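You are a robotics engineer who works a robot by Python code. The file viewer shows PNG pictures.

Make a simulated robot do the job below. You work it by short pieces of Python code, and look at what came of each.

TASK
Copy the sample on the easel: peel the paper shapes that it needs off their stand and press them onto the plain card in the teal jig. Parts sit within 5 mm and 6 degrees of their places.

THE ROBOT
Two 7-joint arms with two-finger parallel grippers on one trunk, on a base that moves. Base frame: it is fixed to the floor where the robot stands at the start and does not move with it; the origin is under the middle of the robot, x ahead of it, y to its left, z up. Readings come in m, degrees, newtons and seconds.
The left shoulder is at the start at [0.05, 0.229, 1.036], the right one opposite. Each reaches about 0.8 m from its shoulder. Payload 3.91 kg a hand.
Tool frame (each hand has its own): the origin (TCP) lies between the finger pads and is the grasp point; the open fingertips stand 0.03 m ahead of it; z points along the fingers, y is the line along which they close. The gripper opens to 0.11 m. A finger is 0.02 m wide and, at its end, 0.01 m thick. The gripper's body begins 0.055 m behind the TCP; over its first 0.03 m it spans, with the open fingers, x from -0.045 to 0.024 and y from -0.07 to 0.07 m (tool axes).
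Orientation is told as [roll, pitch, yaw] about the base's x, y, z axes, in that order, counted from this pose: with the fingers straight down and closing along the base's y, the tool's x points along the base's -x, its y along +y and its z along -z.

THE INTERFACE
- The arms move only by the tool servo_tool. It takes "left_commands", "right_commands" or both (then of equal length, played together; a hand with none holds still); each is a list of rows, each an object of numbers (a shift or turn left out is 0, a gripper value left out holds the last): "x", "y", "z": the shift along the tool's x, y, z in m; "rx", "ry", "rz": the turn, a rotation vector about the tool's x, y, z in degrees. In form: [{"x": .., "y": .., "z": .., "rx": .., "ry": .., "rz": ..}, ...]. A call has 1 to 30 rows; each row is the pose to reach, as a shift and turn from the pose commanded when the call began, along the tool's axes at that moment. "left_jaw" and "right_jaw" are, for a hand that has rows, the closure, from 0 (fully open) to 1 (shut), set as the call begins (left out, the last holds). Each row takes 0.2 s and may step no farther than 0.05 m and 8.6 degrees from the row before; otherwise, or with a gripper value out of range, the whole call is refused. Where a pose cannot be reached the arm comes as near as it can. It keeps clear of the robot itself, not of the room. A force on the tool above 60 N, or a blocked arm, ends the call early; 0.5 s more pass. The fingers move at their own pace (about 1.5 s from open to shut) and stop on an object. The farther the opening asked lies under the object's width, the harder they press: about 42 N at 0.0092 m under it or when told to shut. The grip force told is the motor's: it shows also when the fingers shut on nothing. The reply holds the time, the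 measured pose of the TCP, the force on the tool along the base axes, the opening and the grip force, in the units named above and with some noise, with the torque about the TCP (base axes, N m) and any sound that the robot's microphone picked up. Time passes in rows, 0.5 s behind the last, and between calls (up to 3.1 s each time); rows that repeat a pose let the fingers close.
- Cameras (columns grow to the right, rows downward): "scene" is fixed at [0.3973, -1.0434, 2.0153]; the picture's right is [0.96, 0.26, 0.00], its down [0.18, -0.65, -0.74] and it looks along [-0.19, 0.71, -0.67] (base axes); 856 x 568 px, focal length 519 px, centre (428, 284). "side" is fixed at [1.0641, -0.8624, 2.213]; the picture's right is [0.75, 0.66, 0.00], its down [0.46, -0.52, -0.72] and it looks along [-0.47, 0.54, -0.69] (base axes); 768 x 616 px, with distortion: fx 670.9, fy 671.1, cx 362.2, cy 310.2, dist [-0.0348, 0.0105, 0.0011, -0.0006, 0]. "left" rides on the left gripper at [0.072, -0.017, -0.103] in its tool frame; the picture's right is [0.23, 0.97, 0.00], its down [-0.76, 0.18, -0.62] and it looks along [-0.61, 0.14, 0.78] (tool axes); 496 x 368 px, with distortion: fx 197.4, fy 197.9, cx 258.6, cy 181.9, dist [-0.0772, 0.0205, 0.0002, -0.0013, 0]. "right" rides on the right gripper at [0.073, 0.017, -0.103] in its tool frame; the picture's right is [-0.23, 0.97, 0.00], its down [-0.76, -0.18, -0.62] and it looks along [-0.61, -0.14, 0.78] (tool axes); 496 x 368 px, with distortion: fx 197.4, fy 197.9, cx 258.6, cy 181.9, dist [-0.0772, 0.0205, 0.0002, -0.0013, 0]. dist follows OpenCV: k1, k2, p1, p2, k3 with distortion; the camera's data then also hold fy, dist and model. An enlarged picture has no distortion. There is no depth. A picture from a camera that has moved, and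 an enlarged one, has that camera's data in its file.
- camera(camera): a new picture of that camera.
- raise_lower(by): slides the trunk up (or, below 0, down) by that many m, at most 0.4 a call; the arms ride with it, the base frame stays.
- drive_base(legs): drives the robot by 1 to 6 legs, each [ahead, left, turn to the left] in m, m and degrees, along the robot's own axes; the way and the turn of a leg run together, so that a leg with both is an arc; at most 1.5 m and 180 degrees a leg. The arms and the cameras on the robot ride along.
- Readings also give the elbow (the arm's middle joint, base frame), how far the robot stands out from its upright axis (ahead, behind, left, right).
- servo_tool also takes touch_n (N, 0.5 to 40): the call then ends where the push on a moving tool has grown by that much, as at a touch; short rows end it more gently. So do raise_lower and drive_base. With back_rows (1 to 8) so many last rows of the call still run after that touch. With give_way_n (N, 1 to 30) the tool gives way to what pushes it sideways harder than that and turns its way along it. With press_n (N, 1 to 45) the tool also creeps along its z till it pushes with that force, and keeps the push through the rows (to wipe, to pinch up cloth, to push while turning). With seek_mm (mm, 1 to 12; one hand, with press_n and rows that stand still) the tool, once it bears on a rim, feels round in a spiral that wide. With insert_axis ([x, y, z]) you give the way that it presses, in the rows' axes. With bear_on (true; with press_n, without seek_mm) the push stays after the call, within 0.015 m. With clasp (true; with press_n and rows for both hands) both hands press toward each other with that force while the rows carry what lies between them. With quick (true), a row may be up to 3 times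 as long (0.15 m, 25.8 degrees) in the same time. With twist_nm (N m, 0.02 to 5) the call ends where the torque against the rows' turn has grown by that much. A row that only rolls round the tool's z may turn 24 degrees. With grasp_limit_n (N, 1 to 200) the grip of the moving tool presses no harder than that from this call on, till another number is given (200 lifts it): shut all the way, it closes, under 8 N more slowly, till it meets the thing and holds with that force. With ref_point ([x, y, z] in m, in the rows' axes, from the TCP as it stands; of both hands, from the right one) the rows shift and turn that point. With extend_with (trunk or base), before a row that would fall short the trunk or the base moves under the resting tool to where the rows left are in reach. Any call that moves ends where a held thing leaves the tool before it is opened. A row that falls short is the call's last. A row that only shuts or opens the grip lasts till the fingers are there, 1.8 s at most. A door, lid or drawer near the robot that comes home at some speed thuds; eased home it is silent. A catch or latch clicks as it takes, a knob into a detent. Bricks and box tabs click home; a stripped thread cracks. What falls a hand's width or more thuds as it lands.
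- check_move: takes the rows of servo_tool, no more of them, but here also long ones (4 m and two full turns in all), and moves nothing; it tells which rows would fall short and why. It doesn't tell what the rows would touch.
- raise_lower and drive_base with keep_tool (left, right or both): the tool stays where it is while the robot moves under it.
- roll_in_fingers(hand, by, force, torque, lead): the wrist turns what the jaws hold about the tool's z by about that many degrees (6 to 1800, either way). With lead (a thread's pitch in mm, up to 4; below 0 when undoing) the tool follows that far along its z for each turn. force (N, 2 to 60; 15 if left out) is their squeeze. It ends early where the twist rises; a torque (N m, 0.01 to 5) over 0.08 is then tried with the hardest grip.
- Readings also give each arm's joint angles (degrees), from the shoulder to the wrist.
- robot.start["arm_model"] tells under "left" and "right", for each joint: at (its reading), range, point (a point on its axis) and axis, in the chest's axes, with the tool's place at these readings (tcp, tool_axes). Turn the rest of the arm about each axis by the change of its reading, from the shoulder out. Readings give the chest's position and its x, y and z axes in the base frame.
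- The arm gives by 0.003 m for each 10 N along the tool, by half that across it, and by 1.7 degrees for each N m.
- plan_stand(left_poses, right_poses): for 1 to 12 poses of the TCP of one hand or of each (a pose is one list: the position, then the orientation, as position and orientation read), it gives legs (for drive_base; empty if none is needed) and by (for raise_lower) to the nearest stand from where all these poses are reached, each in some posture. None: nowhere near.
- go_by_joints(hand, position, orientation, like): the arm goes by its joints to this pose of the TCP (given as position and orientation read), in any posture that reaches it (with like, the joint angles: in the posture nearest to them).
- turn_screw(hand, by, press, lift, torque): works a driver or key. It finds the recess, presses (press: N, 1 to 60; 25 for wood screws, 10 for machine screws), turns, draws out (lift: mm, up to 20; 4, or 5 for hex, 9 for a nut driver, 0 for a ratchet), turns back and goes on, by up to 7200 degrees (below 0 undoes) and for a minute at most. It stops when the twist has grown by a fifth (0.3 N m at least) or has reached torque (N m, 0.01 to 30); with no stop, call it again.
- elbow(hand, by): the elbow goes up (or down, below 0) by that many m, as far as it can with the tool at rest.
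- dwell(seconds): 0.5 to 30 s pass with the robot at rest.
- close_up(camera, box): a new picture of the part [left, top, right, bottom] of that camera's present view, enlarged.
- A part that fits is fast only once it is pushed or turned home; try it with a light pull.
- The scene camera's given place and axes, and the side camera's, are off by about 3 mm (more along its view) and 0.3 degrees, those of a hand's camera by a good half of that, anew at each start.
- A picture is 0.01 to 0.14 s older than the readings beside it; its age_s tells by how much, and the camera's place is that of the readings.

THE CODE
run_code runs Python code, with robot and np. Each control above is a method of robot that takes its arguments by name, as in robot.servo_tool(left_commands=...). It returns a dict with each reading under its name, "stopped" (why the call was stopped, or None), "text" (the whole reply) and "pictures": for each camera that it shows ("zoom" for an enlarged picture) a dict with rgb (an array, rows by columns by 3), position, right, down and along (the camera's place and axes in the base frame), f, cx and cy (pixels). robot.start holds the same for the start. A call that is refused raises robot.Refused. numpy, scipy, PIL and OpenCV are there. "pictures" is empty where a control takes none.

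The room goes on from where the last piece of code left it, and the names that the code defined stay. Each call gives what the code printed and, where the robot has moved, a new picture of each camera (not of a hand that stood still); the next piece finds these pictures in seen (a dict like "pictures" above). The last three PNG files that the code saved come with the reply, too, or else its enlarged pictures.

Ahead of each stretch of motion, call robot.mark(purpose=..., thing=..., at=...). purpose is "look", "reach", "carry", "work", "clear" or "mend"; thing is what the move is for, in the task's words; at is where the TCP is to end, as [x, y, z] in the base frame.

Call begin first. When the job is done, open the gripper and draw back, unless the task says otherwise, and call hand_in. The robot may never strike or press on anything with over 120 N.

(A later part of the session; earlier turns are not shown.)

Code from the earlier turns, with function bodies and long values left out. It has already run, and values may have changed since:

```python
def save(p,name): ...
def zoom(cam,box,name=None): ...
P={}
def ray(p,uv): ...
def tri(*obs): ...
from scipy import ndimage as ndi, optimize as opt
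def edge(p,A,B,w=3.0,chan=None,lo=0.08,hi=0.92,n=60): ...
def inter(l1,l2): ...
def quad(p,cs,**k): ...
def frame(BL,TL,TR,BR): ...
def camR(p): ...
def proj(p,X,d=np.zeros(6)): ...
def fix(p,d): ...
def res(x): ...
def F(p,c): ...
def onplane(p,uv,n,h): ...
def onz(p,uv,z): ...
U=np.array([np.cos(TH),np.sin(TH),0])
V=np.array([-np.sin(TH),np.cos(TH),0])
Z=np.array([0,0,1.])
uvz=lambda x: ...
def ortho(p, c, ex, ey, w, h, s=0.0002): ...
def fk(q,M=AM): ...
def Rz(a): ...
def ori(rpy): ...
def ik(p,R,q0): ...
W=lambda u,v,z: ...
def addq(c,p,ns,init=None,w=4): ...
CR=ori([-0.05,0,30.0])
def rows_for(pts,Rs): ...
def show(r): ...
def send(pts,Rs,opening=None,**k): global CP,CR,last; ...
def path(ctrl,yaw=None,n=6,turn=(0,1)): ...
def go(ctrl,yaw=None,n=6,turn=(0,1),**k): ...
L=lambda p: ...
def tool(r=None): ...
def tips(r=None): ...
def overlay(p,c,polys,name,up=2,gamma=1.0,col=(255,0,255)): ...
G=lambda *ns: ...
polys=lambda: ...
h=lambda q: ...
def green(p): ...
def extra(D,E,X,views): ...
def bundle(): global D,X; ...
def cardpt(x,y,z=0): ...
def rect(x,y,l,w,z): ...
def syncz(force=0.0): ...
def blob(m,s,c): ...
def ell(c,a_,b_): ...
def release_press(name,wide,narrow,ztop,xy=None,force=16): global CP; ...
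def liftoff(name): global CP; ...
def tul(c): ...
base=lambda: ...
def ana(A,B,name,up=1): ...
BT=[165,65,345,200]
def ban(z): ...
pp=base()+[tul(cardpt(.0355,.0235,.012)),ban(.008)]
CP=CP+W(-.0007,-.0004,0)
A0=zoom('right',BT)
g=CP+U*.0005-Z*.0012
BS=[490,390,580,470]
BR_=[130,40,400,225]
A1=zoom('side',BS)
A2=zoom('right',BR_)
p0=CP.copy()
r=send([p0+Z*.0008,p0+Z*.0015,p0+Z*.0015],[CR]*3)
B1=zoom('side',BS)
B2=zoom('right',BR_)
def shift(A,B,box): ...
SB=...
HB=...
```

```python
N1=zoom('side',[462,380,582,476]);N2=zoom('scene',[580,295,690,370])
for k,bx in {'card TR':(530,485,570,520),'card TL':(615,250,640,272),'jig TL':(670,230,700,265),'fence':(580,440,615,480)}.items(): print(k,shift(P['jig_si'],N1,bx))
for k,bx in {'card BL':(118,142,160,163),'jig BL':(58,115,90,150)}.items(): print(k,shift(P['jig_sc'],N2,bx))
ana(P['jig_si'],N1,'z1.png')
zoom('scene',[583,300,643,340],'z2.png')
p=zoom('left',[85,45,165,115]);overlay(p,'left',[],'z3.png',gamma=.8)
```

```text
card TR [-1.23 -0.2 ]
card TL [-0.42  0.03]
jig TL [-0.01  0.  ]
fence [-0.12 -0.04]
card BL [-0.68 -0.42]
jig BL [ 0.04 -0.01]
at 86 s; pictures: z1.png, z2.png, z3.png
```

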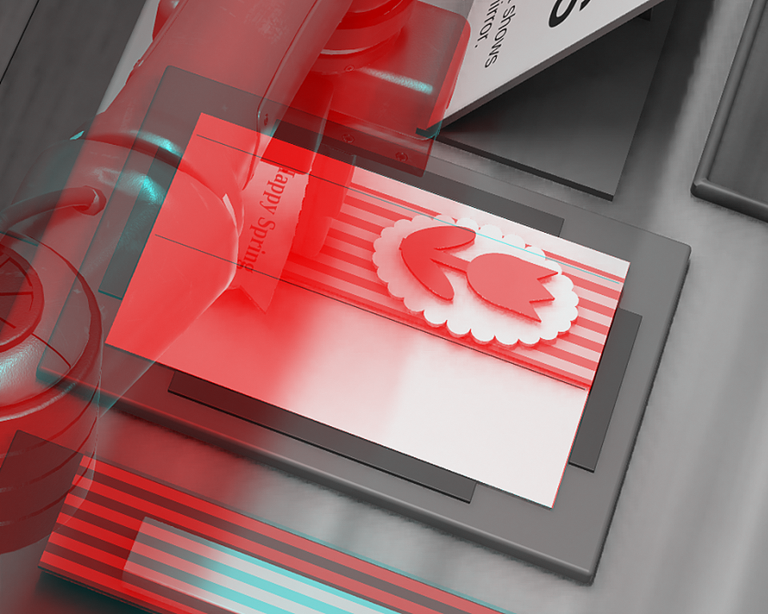

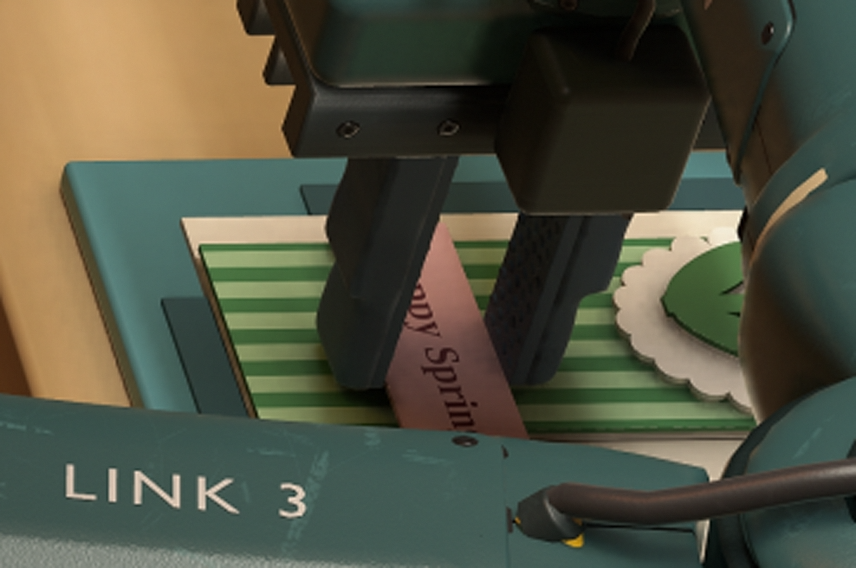

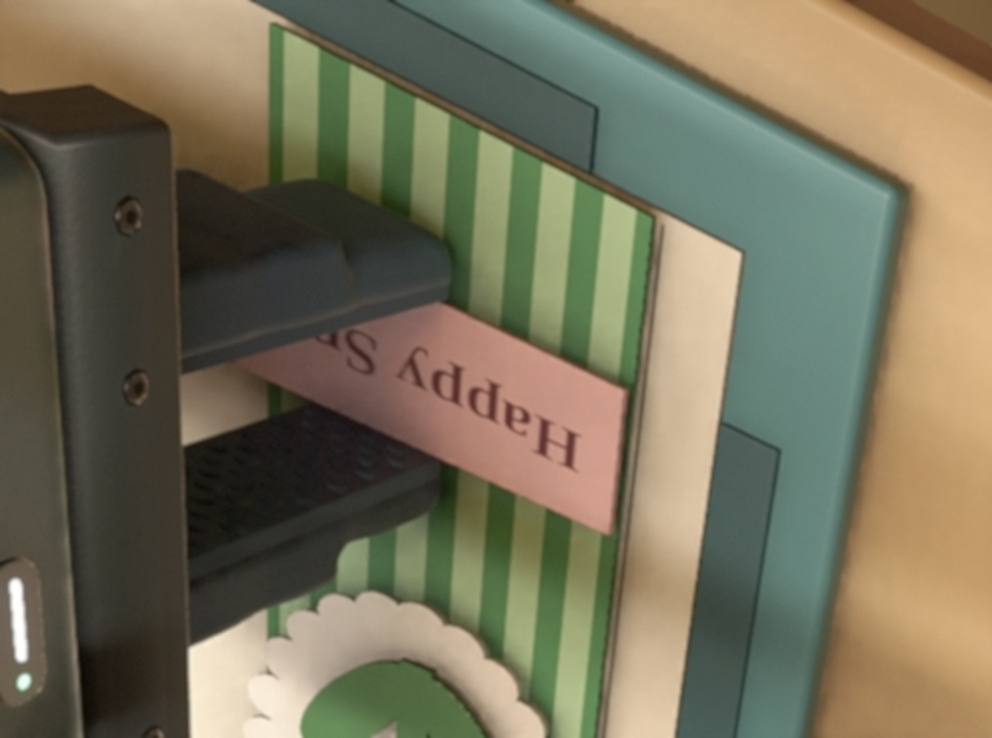

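```python
robot.mark(purpose='mend',thing='lift the loose pink banner clear and press it on again',at=L(p0))
pB=p0.copy()
r=send([CP,CP+Z*.001,CP+Z*.004,CP+Z*.009,CP+Z*.013],[CR]*5,opening=0.0,grasp_limit_n=10)
hz=.008+.0145
pp2=base()+[tul(cardpt(.0355,.0235,.012)),ban(hz)]
p=zoom('right',[130,40,400,225]);overlay(p,'right',pp2,'z1.png')
C1=zoom('side',BS);overlay(C1,'side',pp2,'z2.png',up=1)
for k in('oval bottom','tulip top','card TR','jig corner'): print('side',k,shift(B1,C1,SB[k]))
print(shift(B2,p,HB['banner text']))
zoom('scene',[583,300,643,340],'z3.png');
```

```text
t 87.0 uvz [ 0.671  -0.0221  0.88  ] [0.1, 0.1, -73.8] F [0.2, 0.1, -0.7] T [0.01, 0.0, 0.03] open 0.0254 grip 10.2 stop None
   right_joint angles: [100.2, 33.2, -96.6, 104.0, -81.9, 86.9, -6.1]
   right joints allow a turn about the tool's z of: [180.0, -160.0]
   chest position: [0.219, 0.0361, 1.0372]
side oval bottom [ 0.06 -0.04]
side tulip top [-0.   -0.01]
side card TR [-0.    0.01]
side jig corner [ 0.01 -0.02]
[0.01 0.01]
at 87 s; pictures: scene, right, side, z1.png, z2.png, z3.png
```

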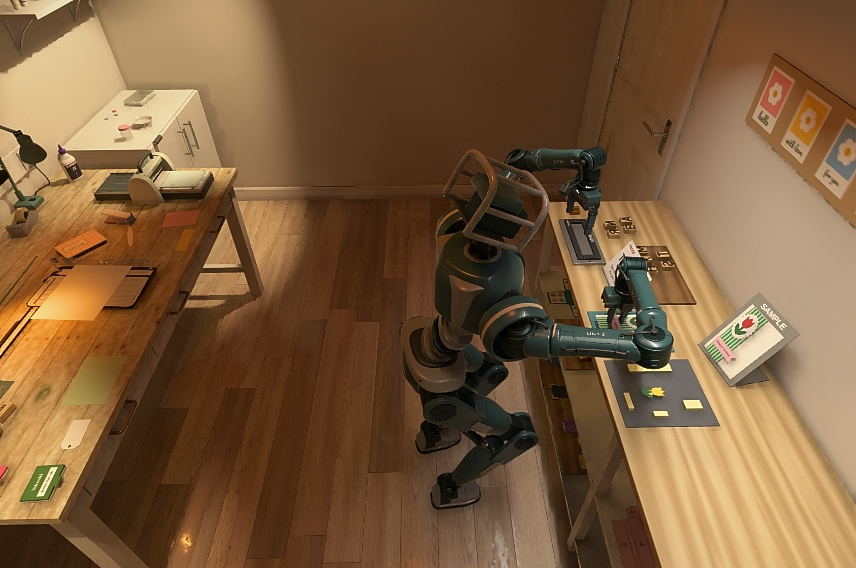

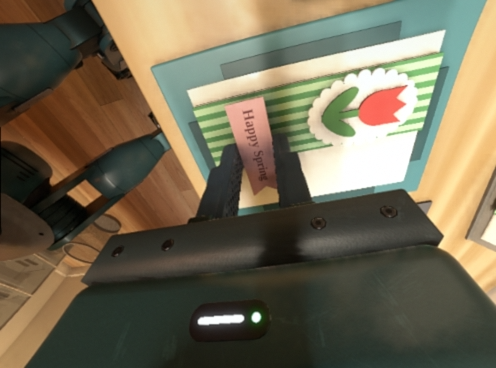

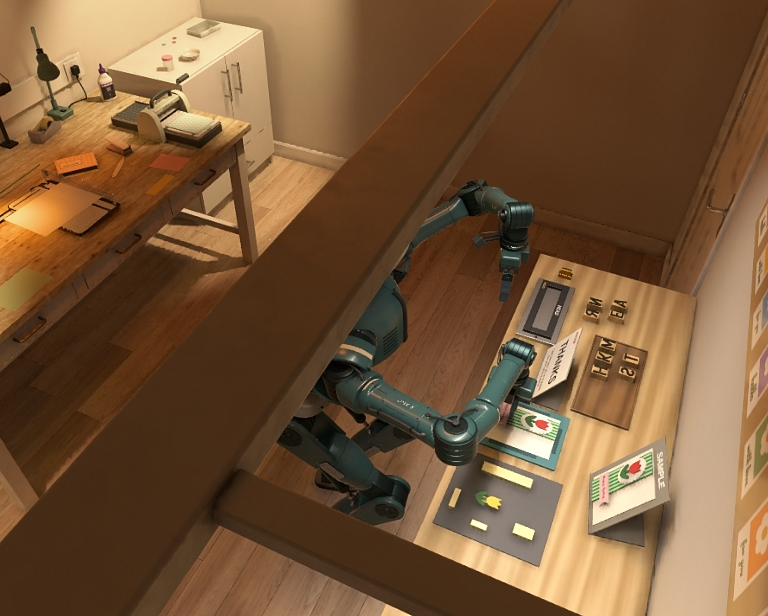

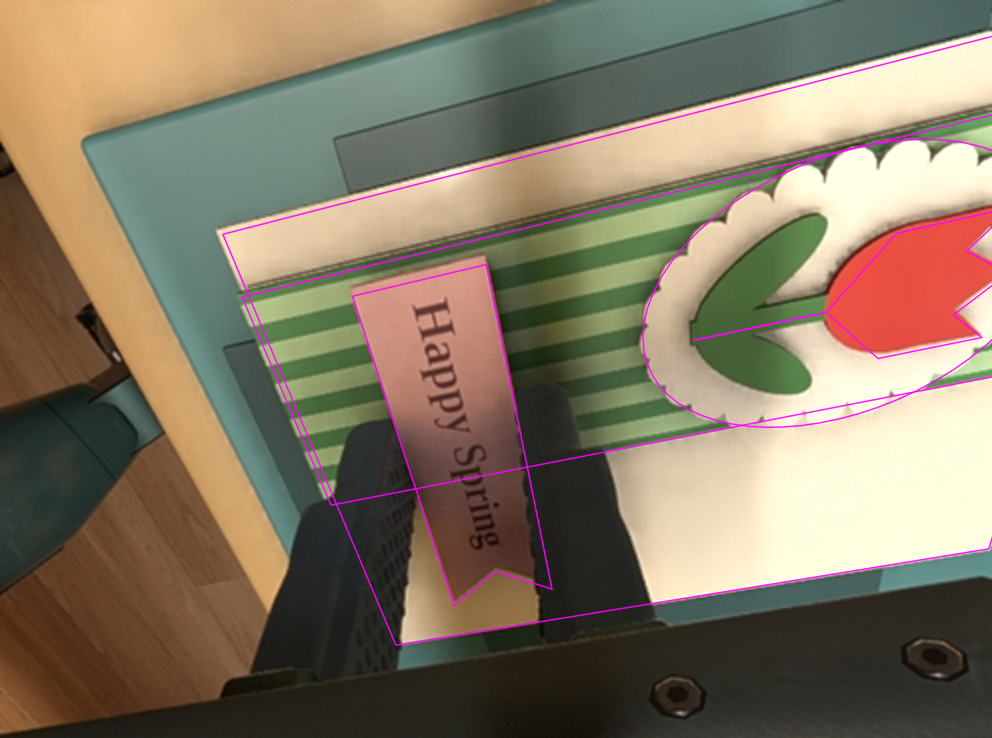

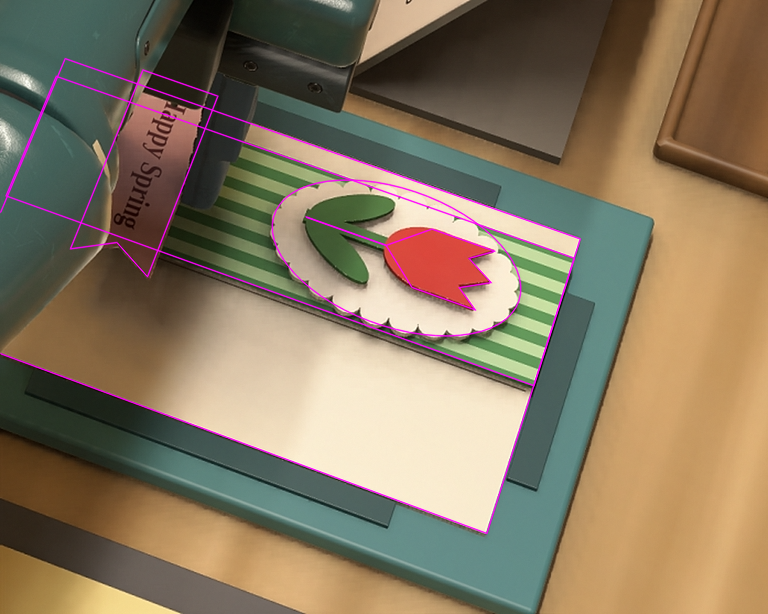

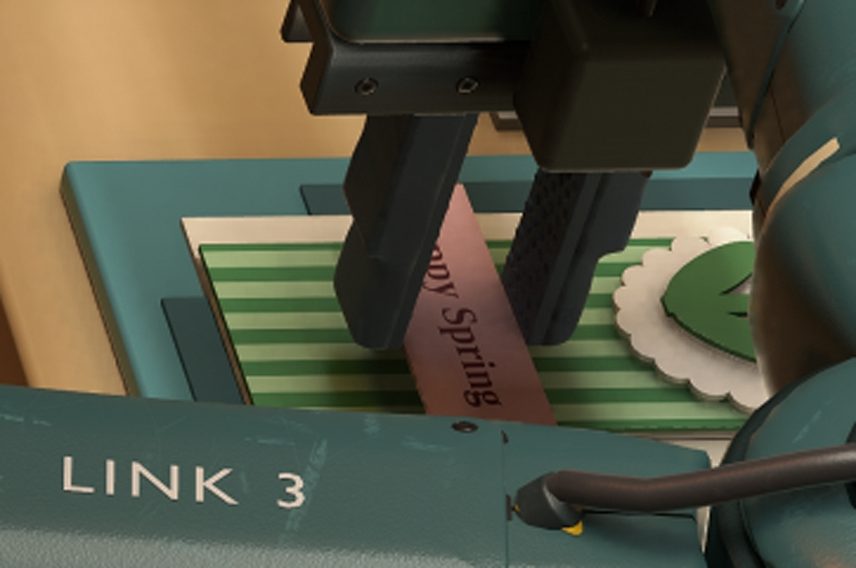

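```python
t=pB-U*.0005-V*.0006+Z*.001
r=go([t],n=4);rpre=r
H0=zoom('right',BR_);S0=zoom('side',BS)
r=send([CP]*9,[CR]*9,press_n=10)
H1=zoom('right',BR_);S1_=zoom('side',BS)
for k,bx in SB.items(): print('side',k,shift(S0,S1_,bx),shift(A1,S1_,bx))
for k,bx in HB.items(): print('hand',k,shift(H0,H1,bx))
overlay(H1,'right',pp,'z1.png');overlay(S1_,'side',pp,'z2.png',up=1)
zoom('scene',[583,300,643,340],'z3.png');
```

```text
t 88.1 uvz [ 0.6718 -0.0238  0.8668] [0.2, 0.2, -73.8] F [0.6, 0.8, -0.5] T [0.0, 0.02, 0.01] open 0.0254 grip 10.2 stop None
   right_joint angles: [98.9, 33.4, -97.4, 104.4, -83.4, 85.7, -5.9]
   right joints allow a turn about the tool's z of: [180.0, -160.0]
   chest position: [0.2191, 0.0361, 1.0372]
t 90.0 uvz [ 0.6711 -0.0226  0.8647] [0.3, 0.2, -73.8] F [1.3, -1.6, 10.3] T [-0.07, -0.02, 0.03] open 0.0254 grip 10.3 stop None
   right_mean force: [-0.18, -1.44, 9.4]
   right_joint angles: [98.6, 33.3, -97.4, 104.4, -83.9, 85.4, -5.8]
   right joints allow a turn about the tool's z of: [180.0, -160.0]
   chest position: [0.2185, 0.0361, 1.0376]
side hand screws [-1.79  2.55] [-3.37  1.83]
side banner text [-0.17  1.8 ] [0.68 1.94]
side banner tip [-0.15  1.47] [1.06 1.91]
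side stripes near [-1.13 -0.6 ] [-1.72 -0.7 ]
side oval bottom [ 0.39 -0.07] [0.54 0.02]
side tulip top [ 0.42 -0.24] [ 0.56 -0.22]
side card TR [ 0.41 -0.3 ] [ 0.71 -0.25]
side card right edge near [ 0.08 -0.31] [-0.  -0.2]
side jig corner [-0.01  0.  ] [-0.    0.01]
hand banner text [-0.02  0.64]
hand banner corner [-0.05  1.24]
hand card BL [-0.75  2.33]
hand jig corner [-2.04  3.19]
hand fence corner [-0.5   3.14]
hand oval bottom [1.27 2.53]
at 90 s; pictures: scene, right, side, z1.png, z2.png, z3.png
```

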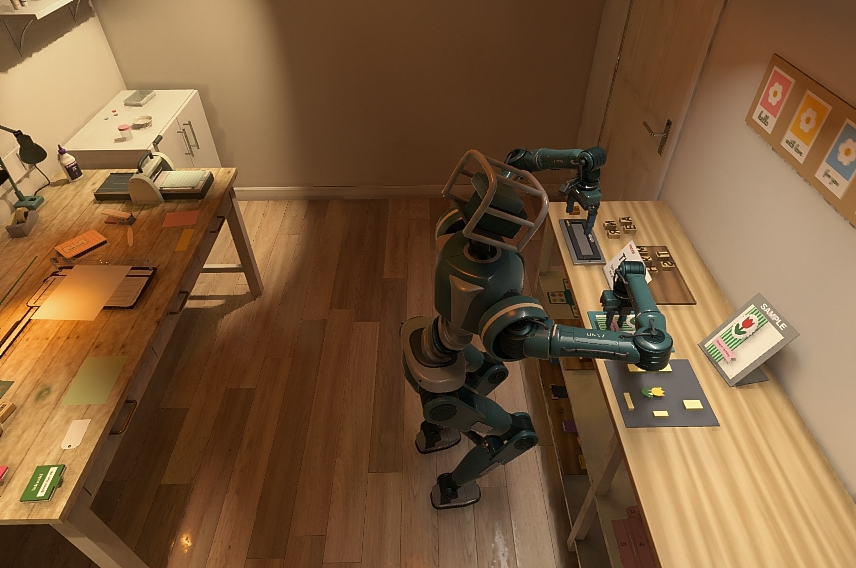

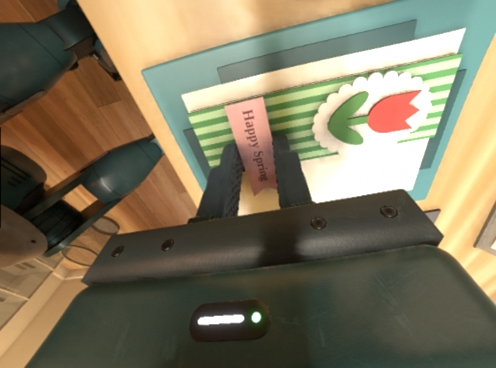

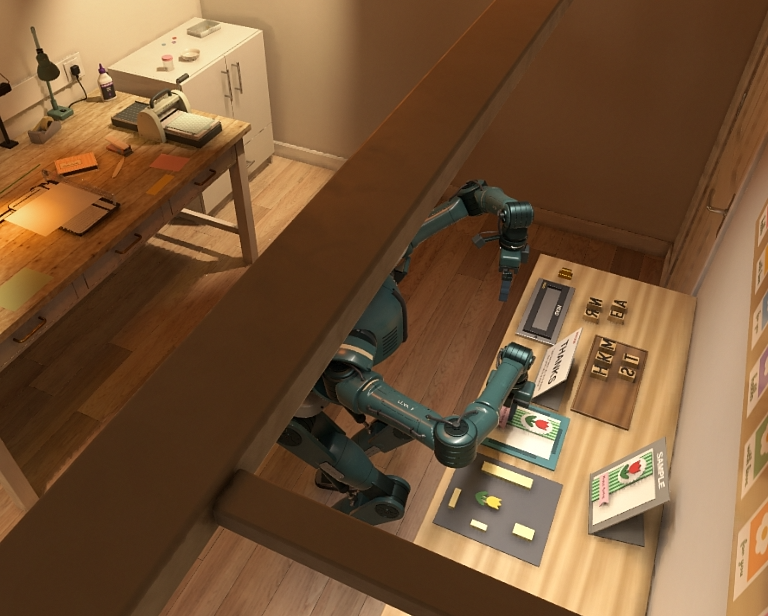

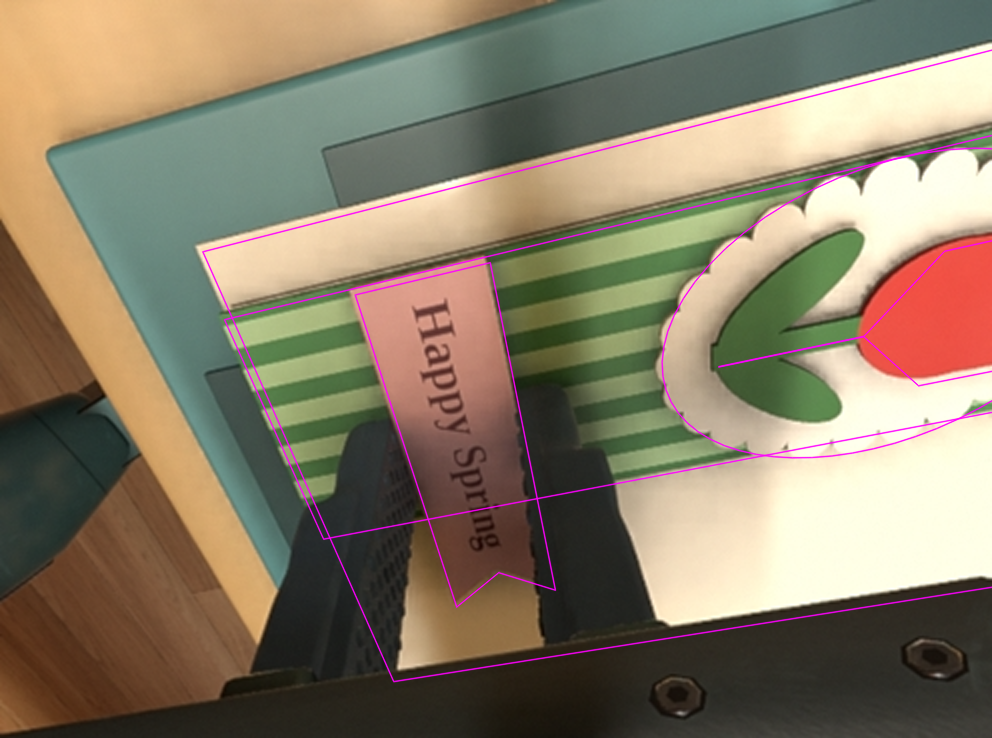

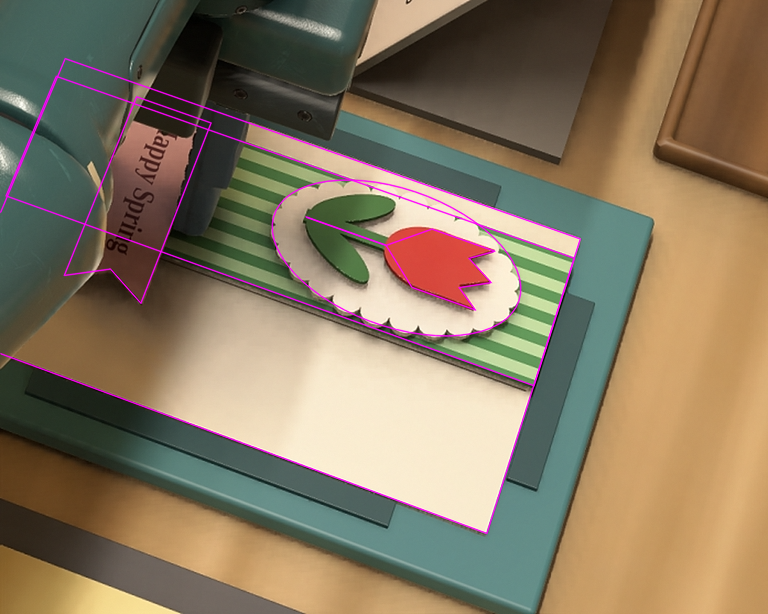

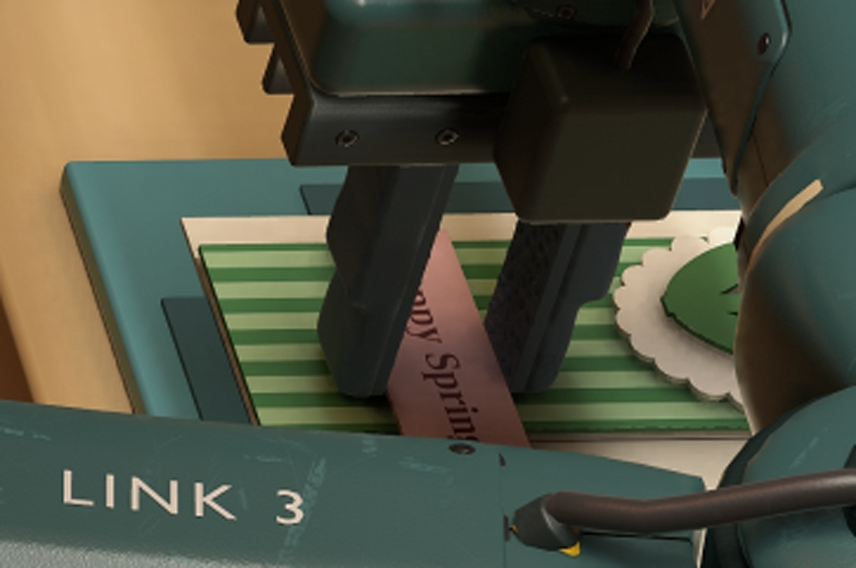

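```python
CP[2]=.8592
robot.mark(purpose='work',thing='light pull to check that the pink banner holds',at=L(CP+Z*.008))
p0=CP.copy()
r=send([p0+Z*d for d in(.0025,.005,.0065,.0074,.008)],[CR]*5,opening=0.0,grasp_limit_n=5)
H2=zoom('right',BR_);S2_=zoom('side',BS)
SB['stripes near']=(235,200,268,280)
for k,bx in SB.items(): print('side',k,shift(S0,S2_,bx))
for k,bx in HB.items(): print('hand',k,shift(H1,H2,bx))
ana(S0,S2_,'z1.png',2);ana(H1,H2,'z2.png',2)
```

```text
t 91.2 uvz [ 0.6704 -0.0217  0.868 ] [0.3, 0.2, -73.8] F [-0.1, -0.4, -0.5] T [0.02, 0.01, -0.01] open 0.0254 grip 5.1 stop None
   right_joint angles: [99.0, 33.4, -97.1, 104.5, -83.5, 85.8, -5.7]
   right joints allow a turn about the tool's z of: [180.0, -160.0]
   chest position: [0.219, 0.0364, 1.0375]
side hand screws [-0.08 -3.75]
side banner text [-1.8   2.36]
side banner tip [ 1.   -4.34]
side stripes near [ 0.3  -0.44]
side oval bottom [ 0.47 -0.37]
side tulip top [ 0.47 -0.32]
side card TR [ 0.41 -0.38]
side card right edge near [ 0.96 -0.21]
side jig corner [-0.   -0.01]
hand banner text [0.01 0.05]
hand banner corner [ 0.08 -0.65]
hand card BL [ 2.28 -1.87]
hand jig corner [ 4.26 -1.3 ]
hand fence corner [ 1.8  -1.42]
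hand oval bottom [-1.36 -2.67]
at 91 s; pictures: scene, right, side, z1.png, z2.png
```

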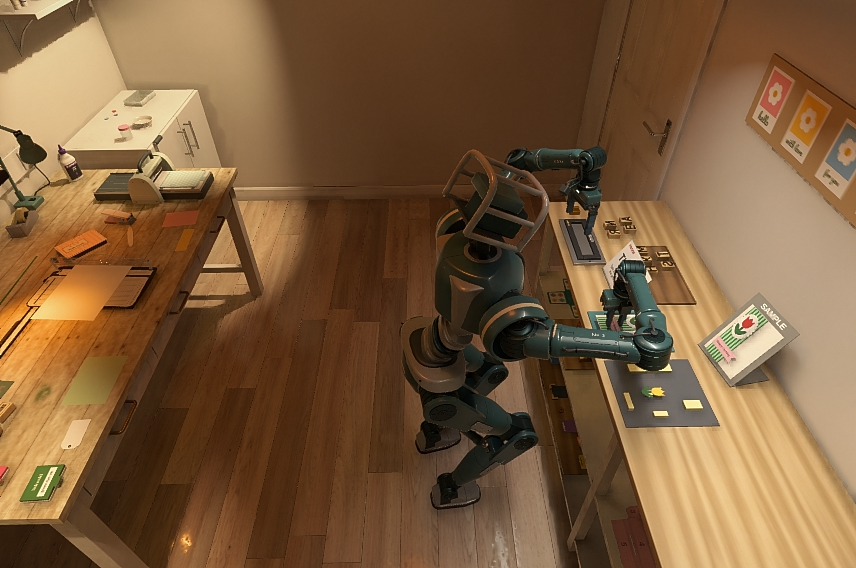

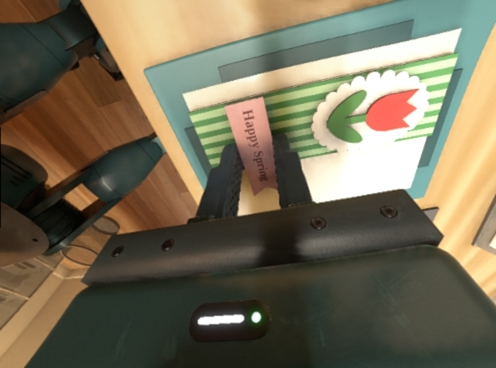

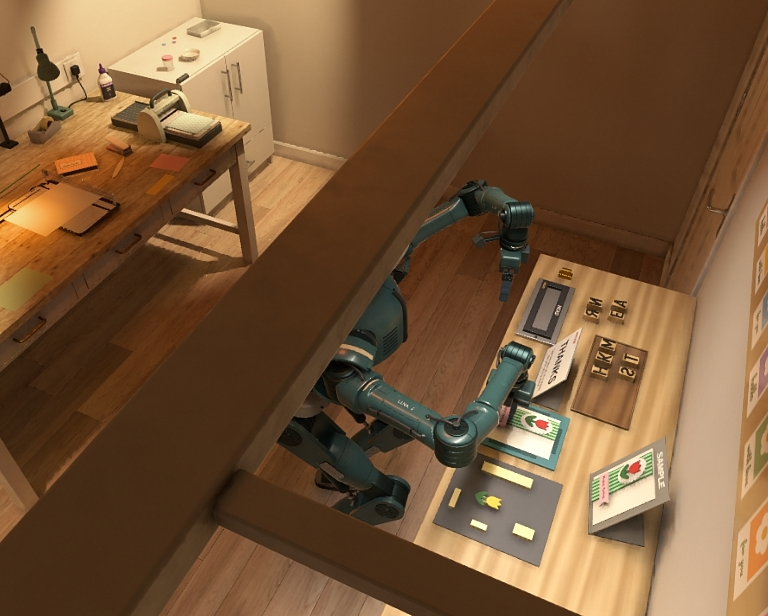

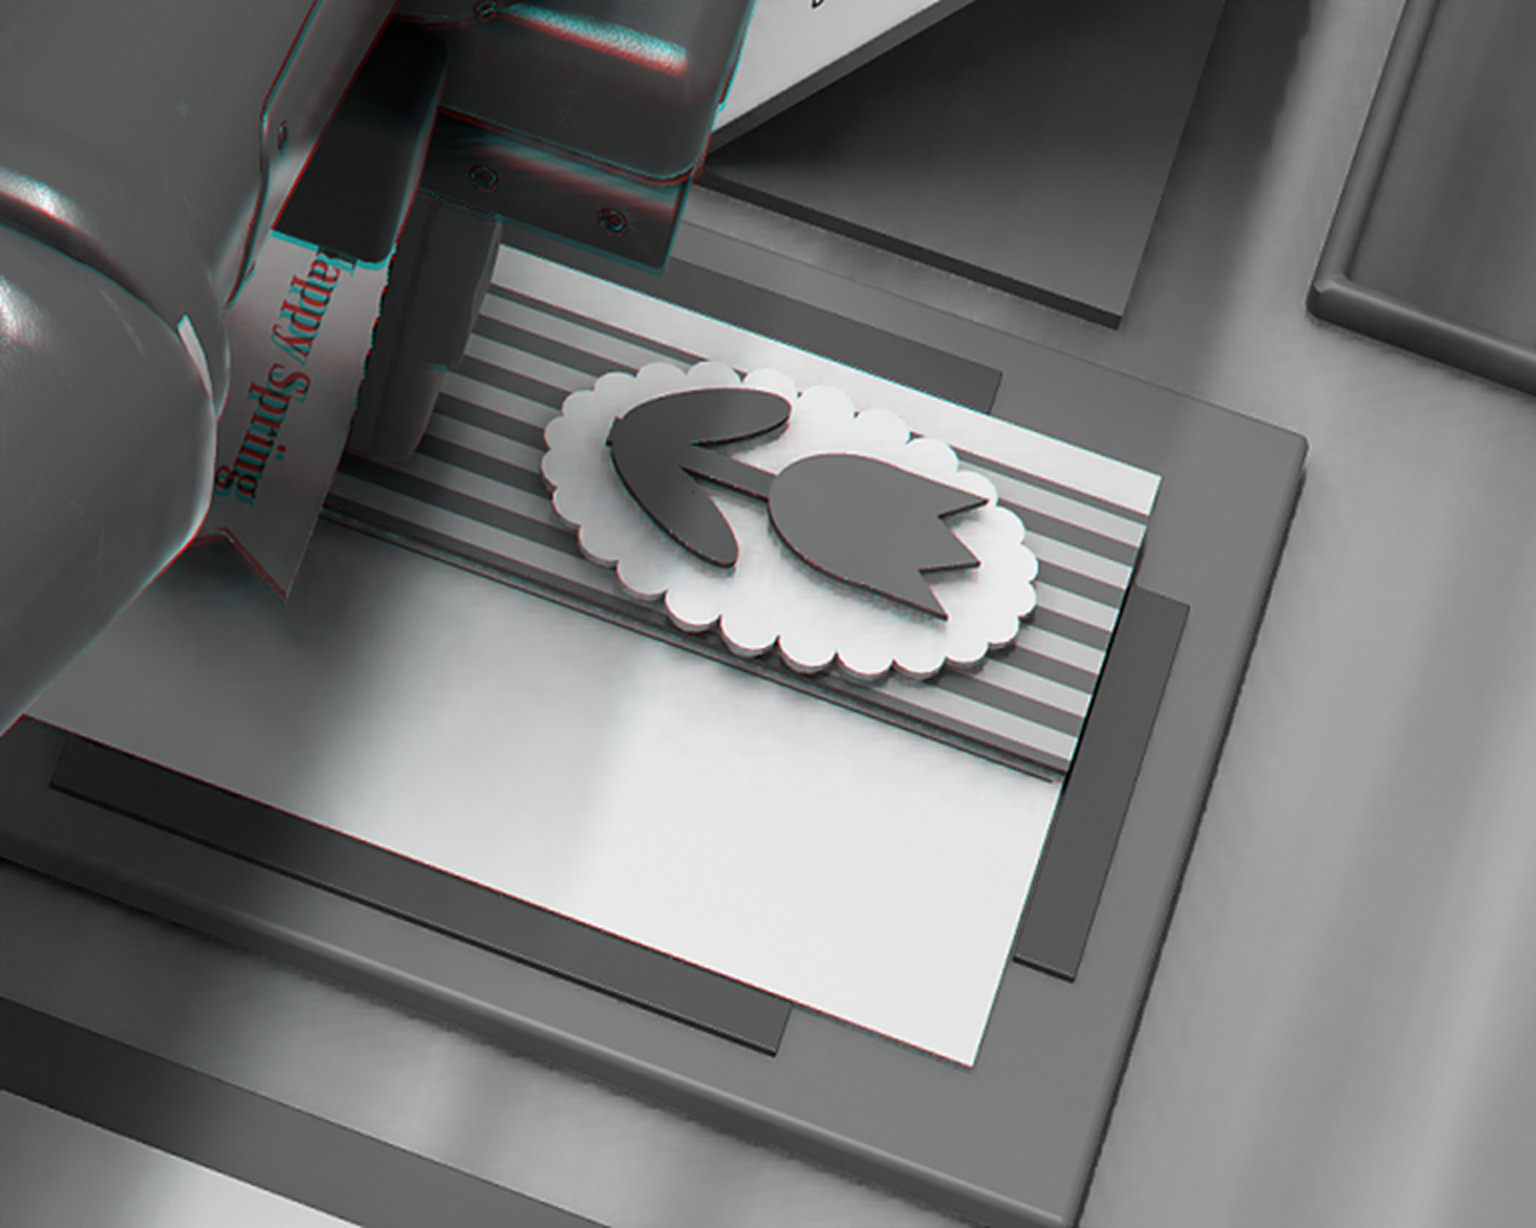

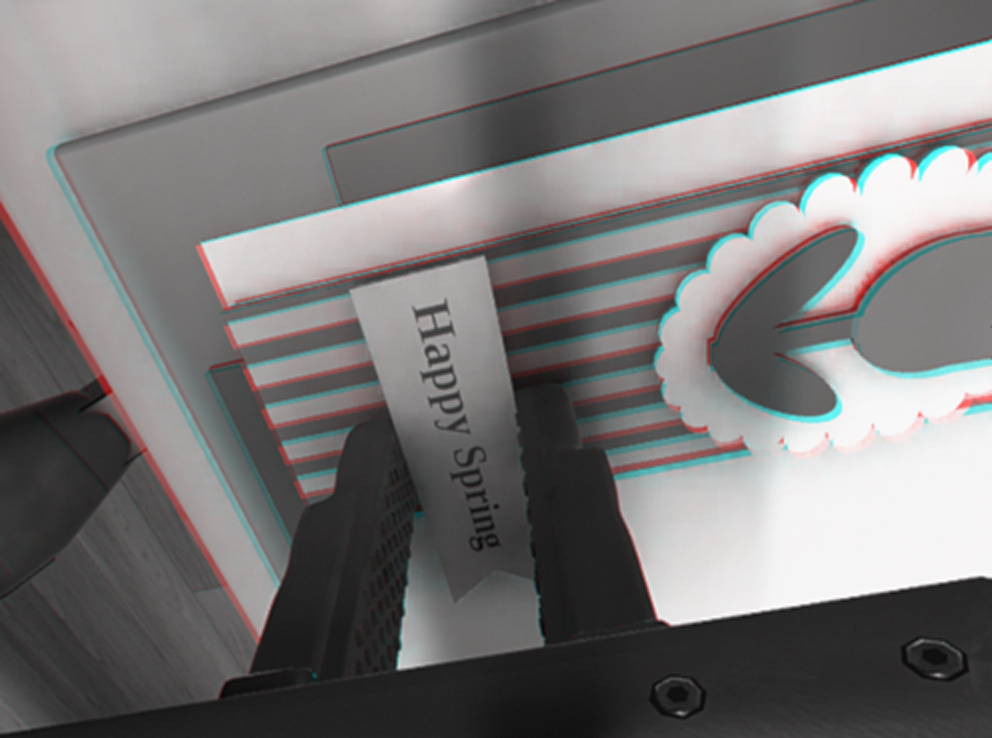

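```python
CP[2]=.8680
robot.mark(purpose='mend',thing='lift the loose pink banner clear and set it on the strip again',at=L(CP-Z*.0025))
p0=CP.copy()
r=send([p0+Z*d for d in(.006,.018,.025,.020,.009,.003)],[CR]*6,opening=0.0,grasp_limit_n=8)
p1=CP.copy()
r=send([p1-Z*d for d in(.0025,.0042,.0054,.0064,.0073,.008,.0086)],[CR]*7,touch_n=4)
H3=zoom('right',BR_);S3=zoom('side',BS)
overlay(H3,'right',pp,'z1.png');overlay(S3,'side',pp,'z2.png',up=1)
for k,bx in SB.items(): print('side',k,shift(S1_,S3,bx))
```

```text
t 92.8 uvz [ 0.6712 -0.0229  0.8713] [0.2, 0.2, -73.8] F [-0.1, -0.8, 0.3] T [-0.01, 0.04, 0.04] open 0.0254 grip 5.3 stop None
   right_joint angles: [99.0, 33.5, -96.6, 104.5, -83.3, 86.4, -5.8]
   right joints allow a turn about the tool's z of: [180.0, -160.0]
   chest position: [0.2189, 0.0356, 1.0381]
t 94.9 uvz [ 0.6703 -0.0235  0.8654] [0.2, 0.2, -73.8] F [-0.1, 0.2, 0.4] T [0.01, 0.0, -0.02] open 0.0254 grip 5.2 stop stopped in row 7 (right hand): the force on the tool changed by as much as was asked; the commanded pose now lies on the row's line, as far along as the tool got
   right_joint angles: [98.3, 33.5, -96.9, 104.7, -84.1, 85.8, -5.6]
   right joints allow a turn about the tool's z of: [180.0, -160.0]
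   chest position: [0.2188, 0.0356, 1.038]
   stopped in row 7 (right hand): the force on the tool changed by as much as was asked; the commanded pose now lies on the row's line, as far along as the tool got
side hand screws [-1.65 -0.11]
side banner text [-1.84 -0.17]
side banner tip [-1.57  0.  ]
side stripes near [-0.45 -0.44]
side oval bottom [-0.07 -0.28]
side tulip top [-0.06 -0.12]
side card TR [-0.1  -0.11]
side card right edge near [ 0.12 -0.14]
side jig corner [ 0. -0.]
at 95 s; pictures: scene, right, side, z1.png, z2.png
```

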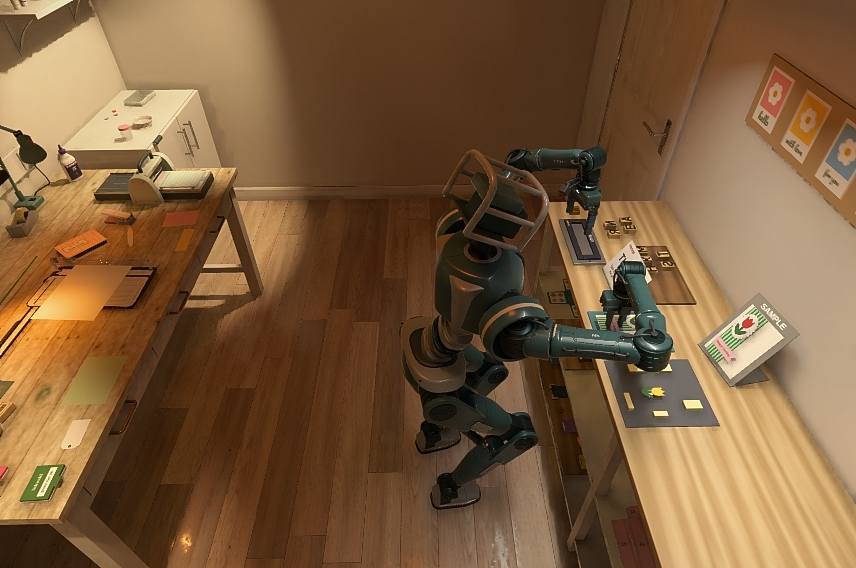

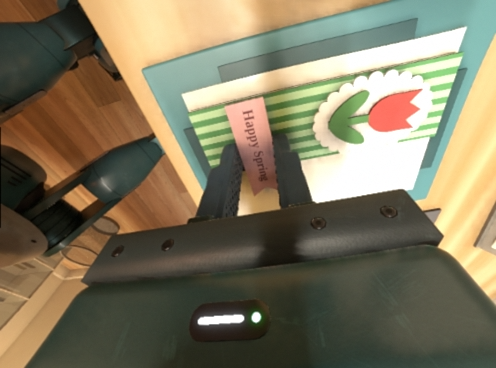

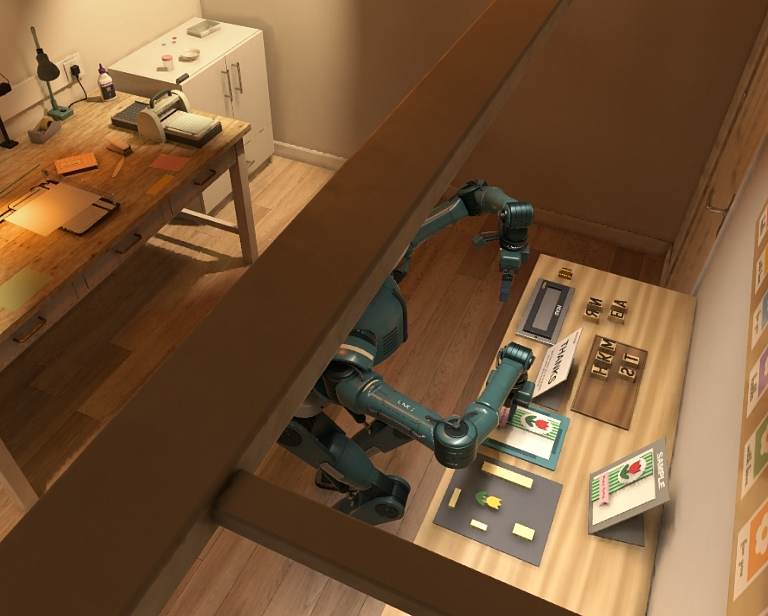

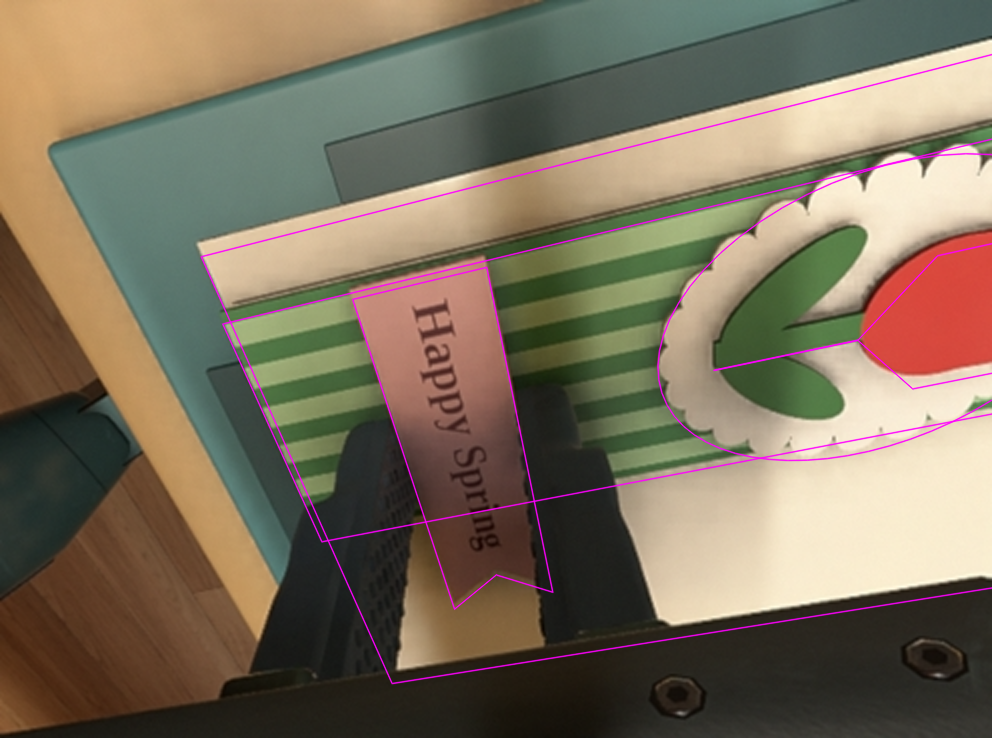

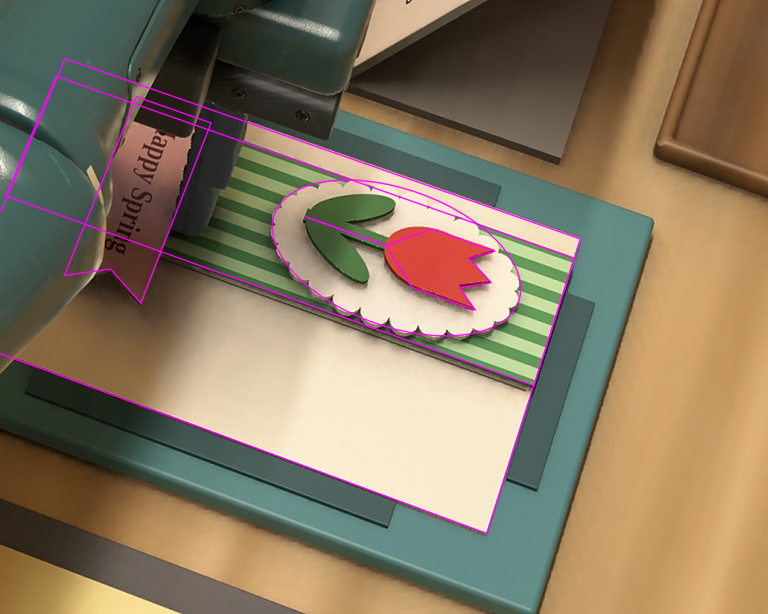

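```python
CP=W(.6707,-.0232,.8652)
p0=CP.copy()
robot.mark(purpose='mend',thing='press the pink banner home on the strip',at=L(W(.670,-.0176,.868)))
r=send([p0,p0,p0+Z*.001,p0+Z*.006,p0+Z*.012],[CR]*5,opening=.035)
CP[2]=r['right_position'][2]
p0=CP.copy();t=W(.6700,-.0176,.8712)
r=send([p0+(t-p0)*s for s in(.08,.2,.36,.54,.72,.88,1)],[CR]*7,opening=0.0,grasp_limit_n=15)
S4=zoom('side',BS);H4=zoom('right',BR_)
p0=CP.copy();Y=np.array([0,1.,0])
r=send([p0-Y*d for d in [.0004,.0012,.0018]+[.002]*12],[CR]*15,press_n=25)
S5=zoom('side',BS);H5=zoom('right',BR_)
for k,bx in SB.items(): print('side',k,shift(S3,S4,bx),shift(S4,S5,bx))
ana(S4,S5,'z1.png',2);ana(H4,H5,'z2.png',2)
zoom('scene',[583,300,643,340],'z3.png');
```

```text
t 96.8 uvz [ 0.6702 -0.0225  0.8776] [0.3, 0.2, -73.8] F [-0.4, -0.5, 0.1] T [0.0, -0.01, 0.02] open 0.0347 grip 0.0 stop None
   right_joint angles: [99.4, 33.5, -96.0, 104.4, -82.9, 87.1, -5.8]
   right joints allow a turn about the tool's z of: [180.0, -160.0]
   chest position: [0.2188, 0.0356, 1.038]
t 100.3 uvz [ 0.6693 -0.0161  0.8711] [0.0, 0.2, -73.9] F [-0.2, 0.2, 0.4] T [-0.04, -0.02, 0.0] open 0.0 grip 15.2 stop None
   right_joint angles: [98.6, 32.5, -96.3, 103.9, -83.3, 86.5, -5.4]
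   right joints allow a turn about the tool's z of: [180.0, -160.0]
   chest position: [0.2188, 0.0356, 1.038]
t 103.5 uvz [ 0.6706 -0.0182  0.8679] [0.5, 0.6, -73.7] F [-1.1, -0.1, 25.0] T [-0.12, -0.01, -0.02] open 0.0 grip 15.2 stop None
   right_mean force: [-1.49, -0.28, 24.9]
   right_joint angles: [98.0, 32.7, -96.4, 104.1, -84.3, 85.8, -5.4]
   right joints allow a turn about the tool's z of: [180.0, -160.0]
   chest position: [0.2179, 0.036, 1.0366]
side hand screws [-23.43  -9.67] [-3.29  5.36]
side banner text [ 4.1  29.59] [1.36 1.94]
side banner tip [-0.23 -0.29] [1.32 1.72]
side stripes near [1.18 0.32] [-1.27  0.52]
side oval bottom [ 0.01 -0.19] [1.45 1.33]
side tulip top [-0.02 -0.02] [1.57 1.03]
side card TR [-0.03 -0.02] [1.74 1.12]
side card right edge near [0.33 0.08] [-3.7 -0.5]
side jig corner [ 0.01 -0.01] [0. 0.]
at 104 s; pictures: scene, right, side, z1.png, z2.png, z3.png
```

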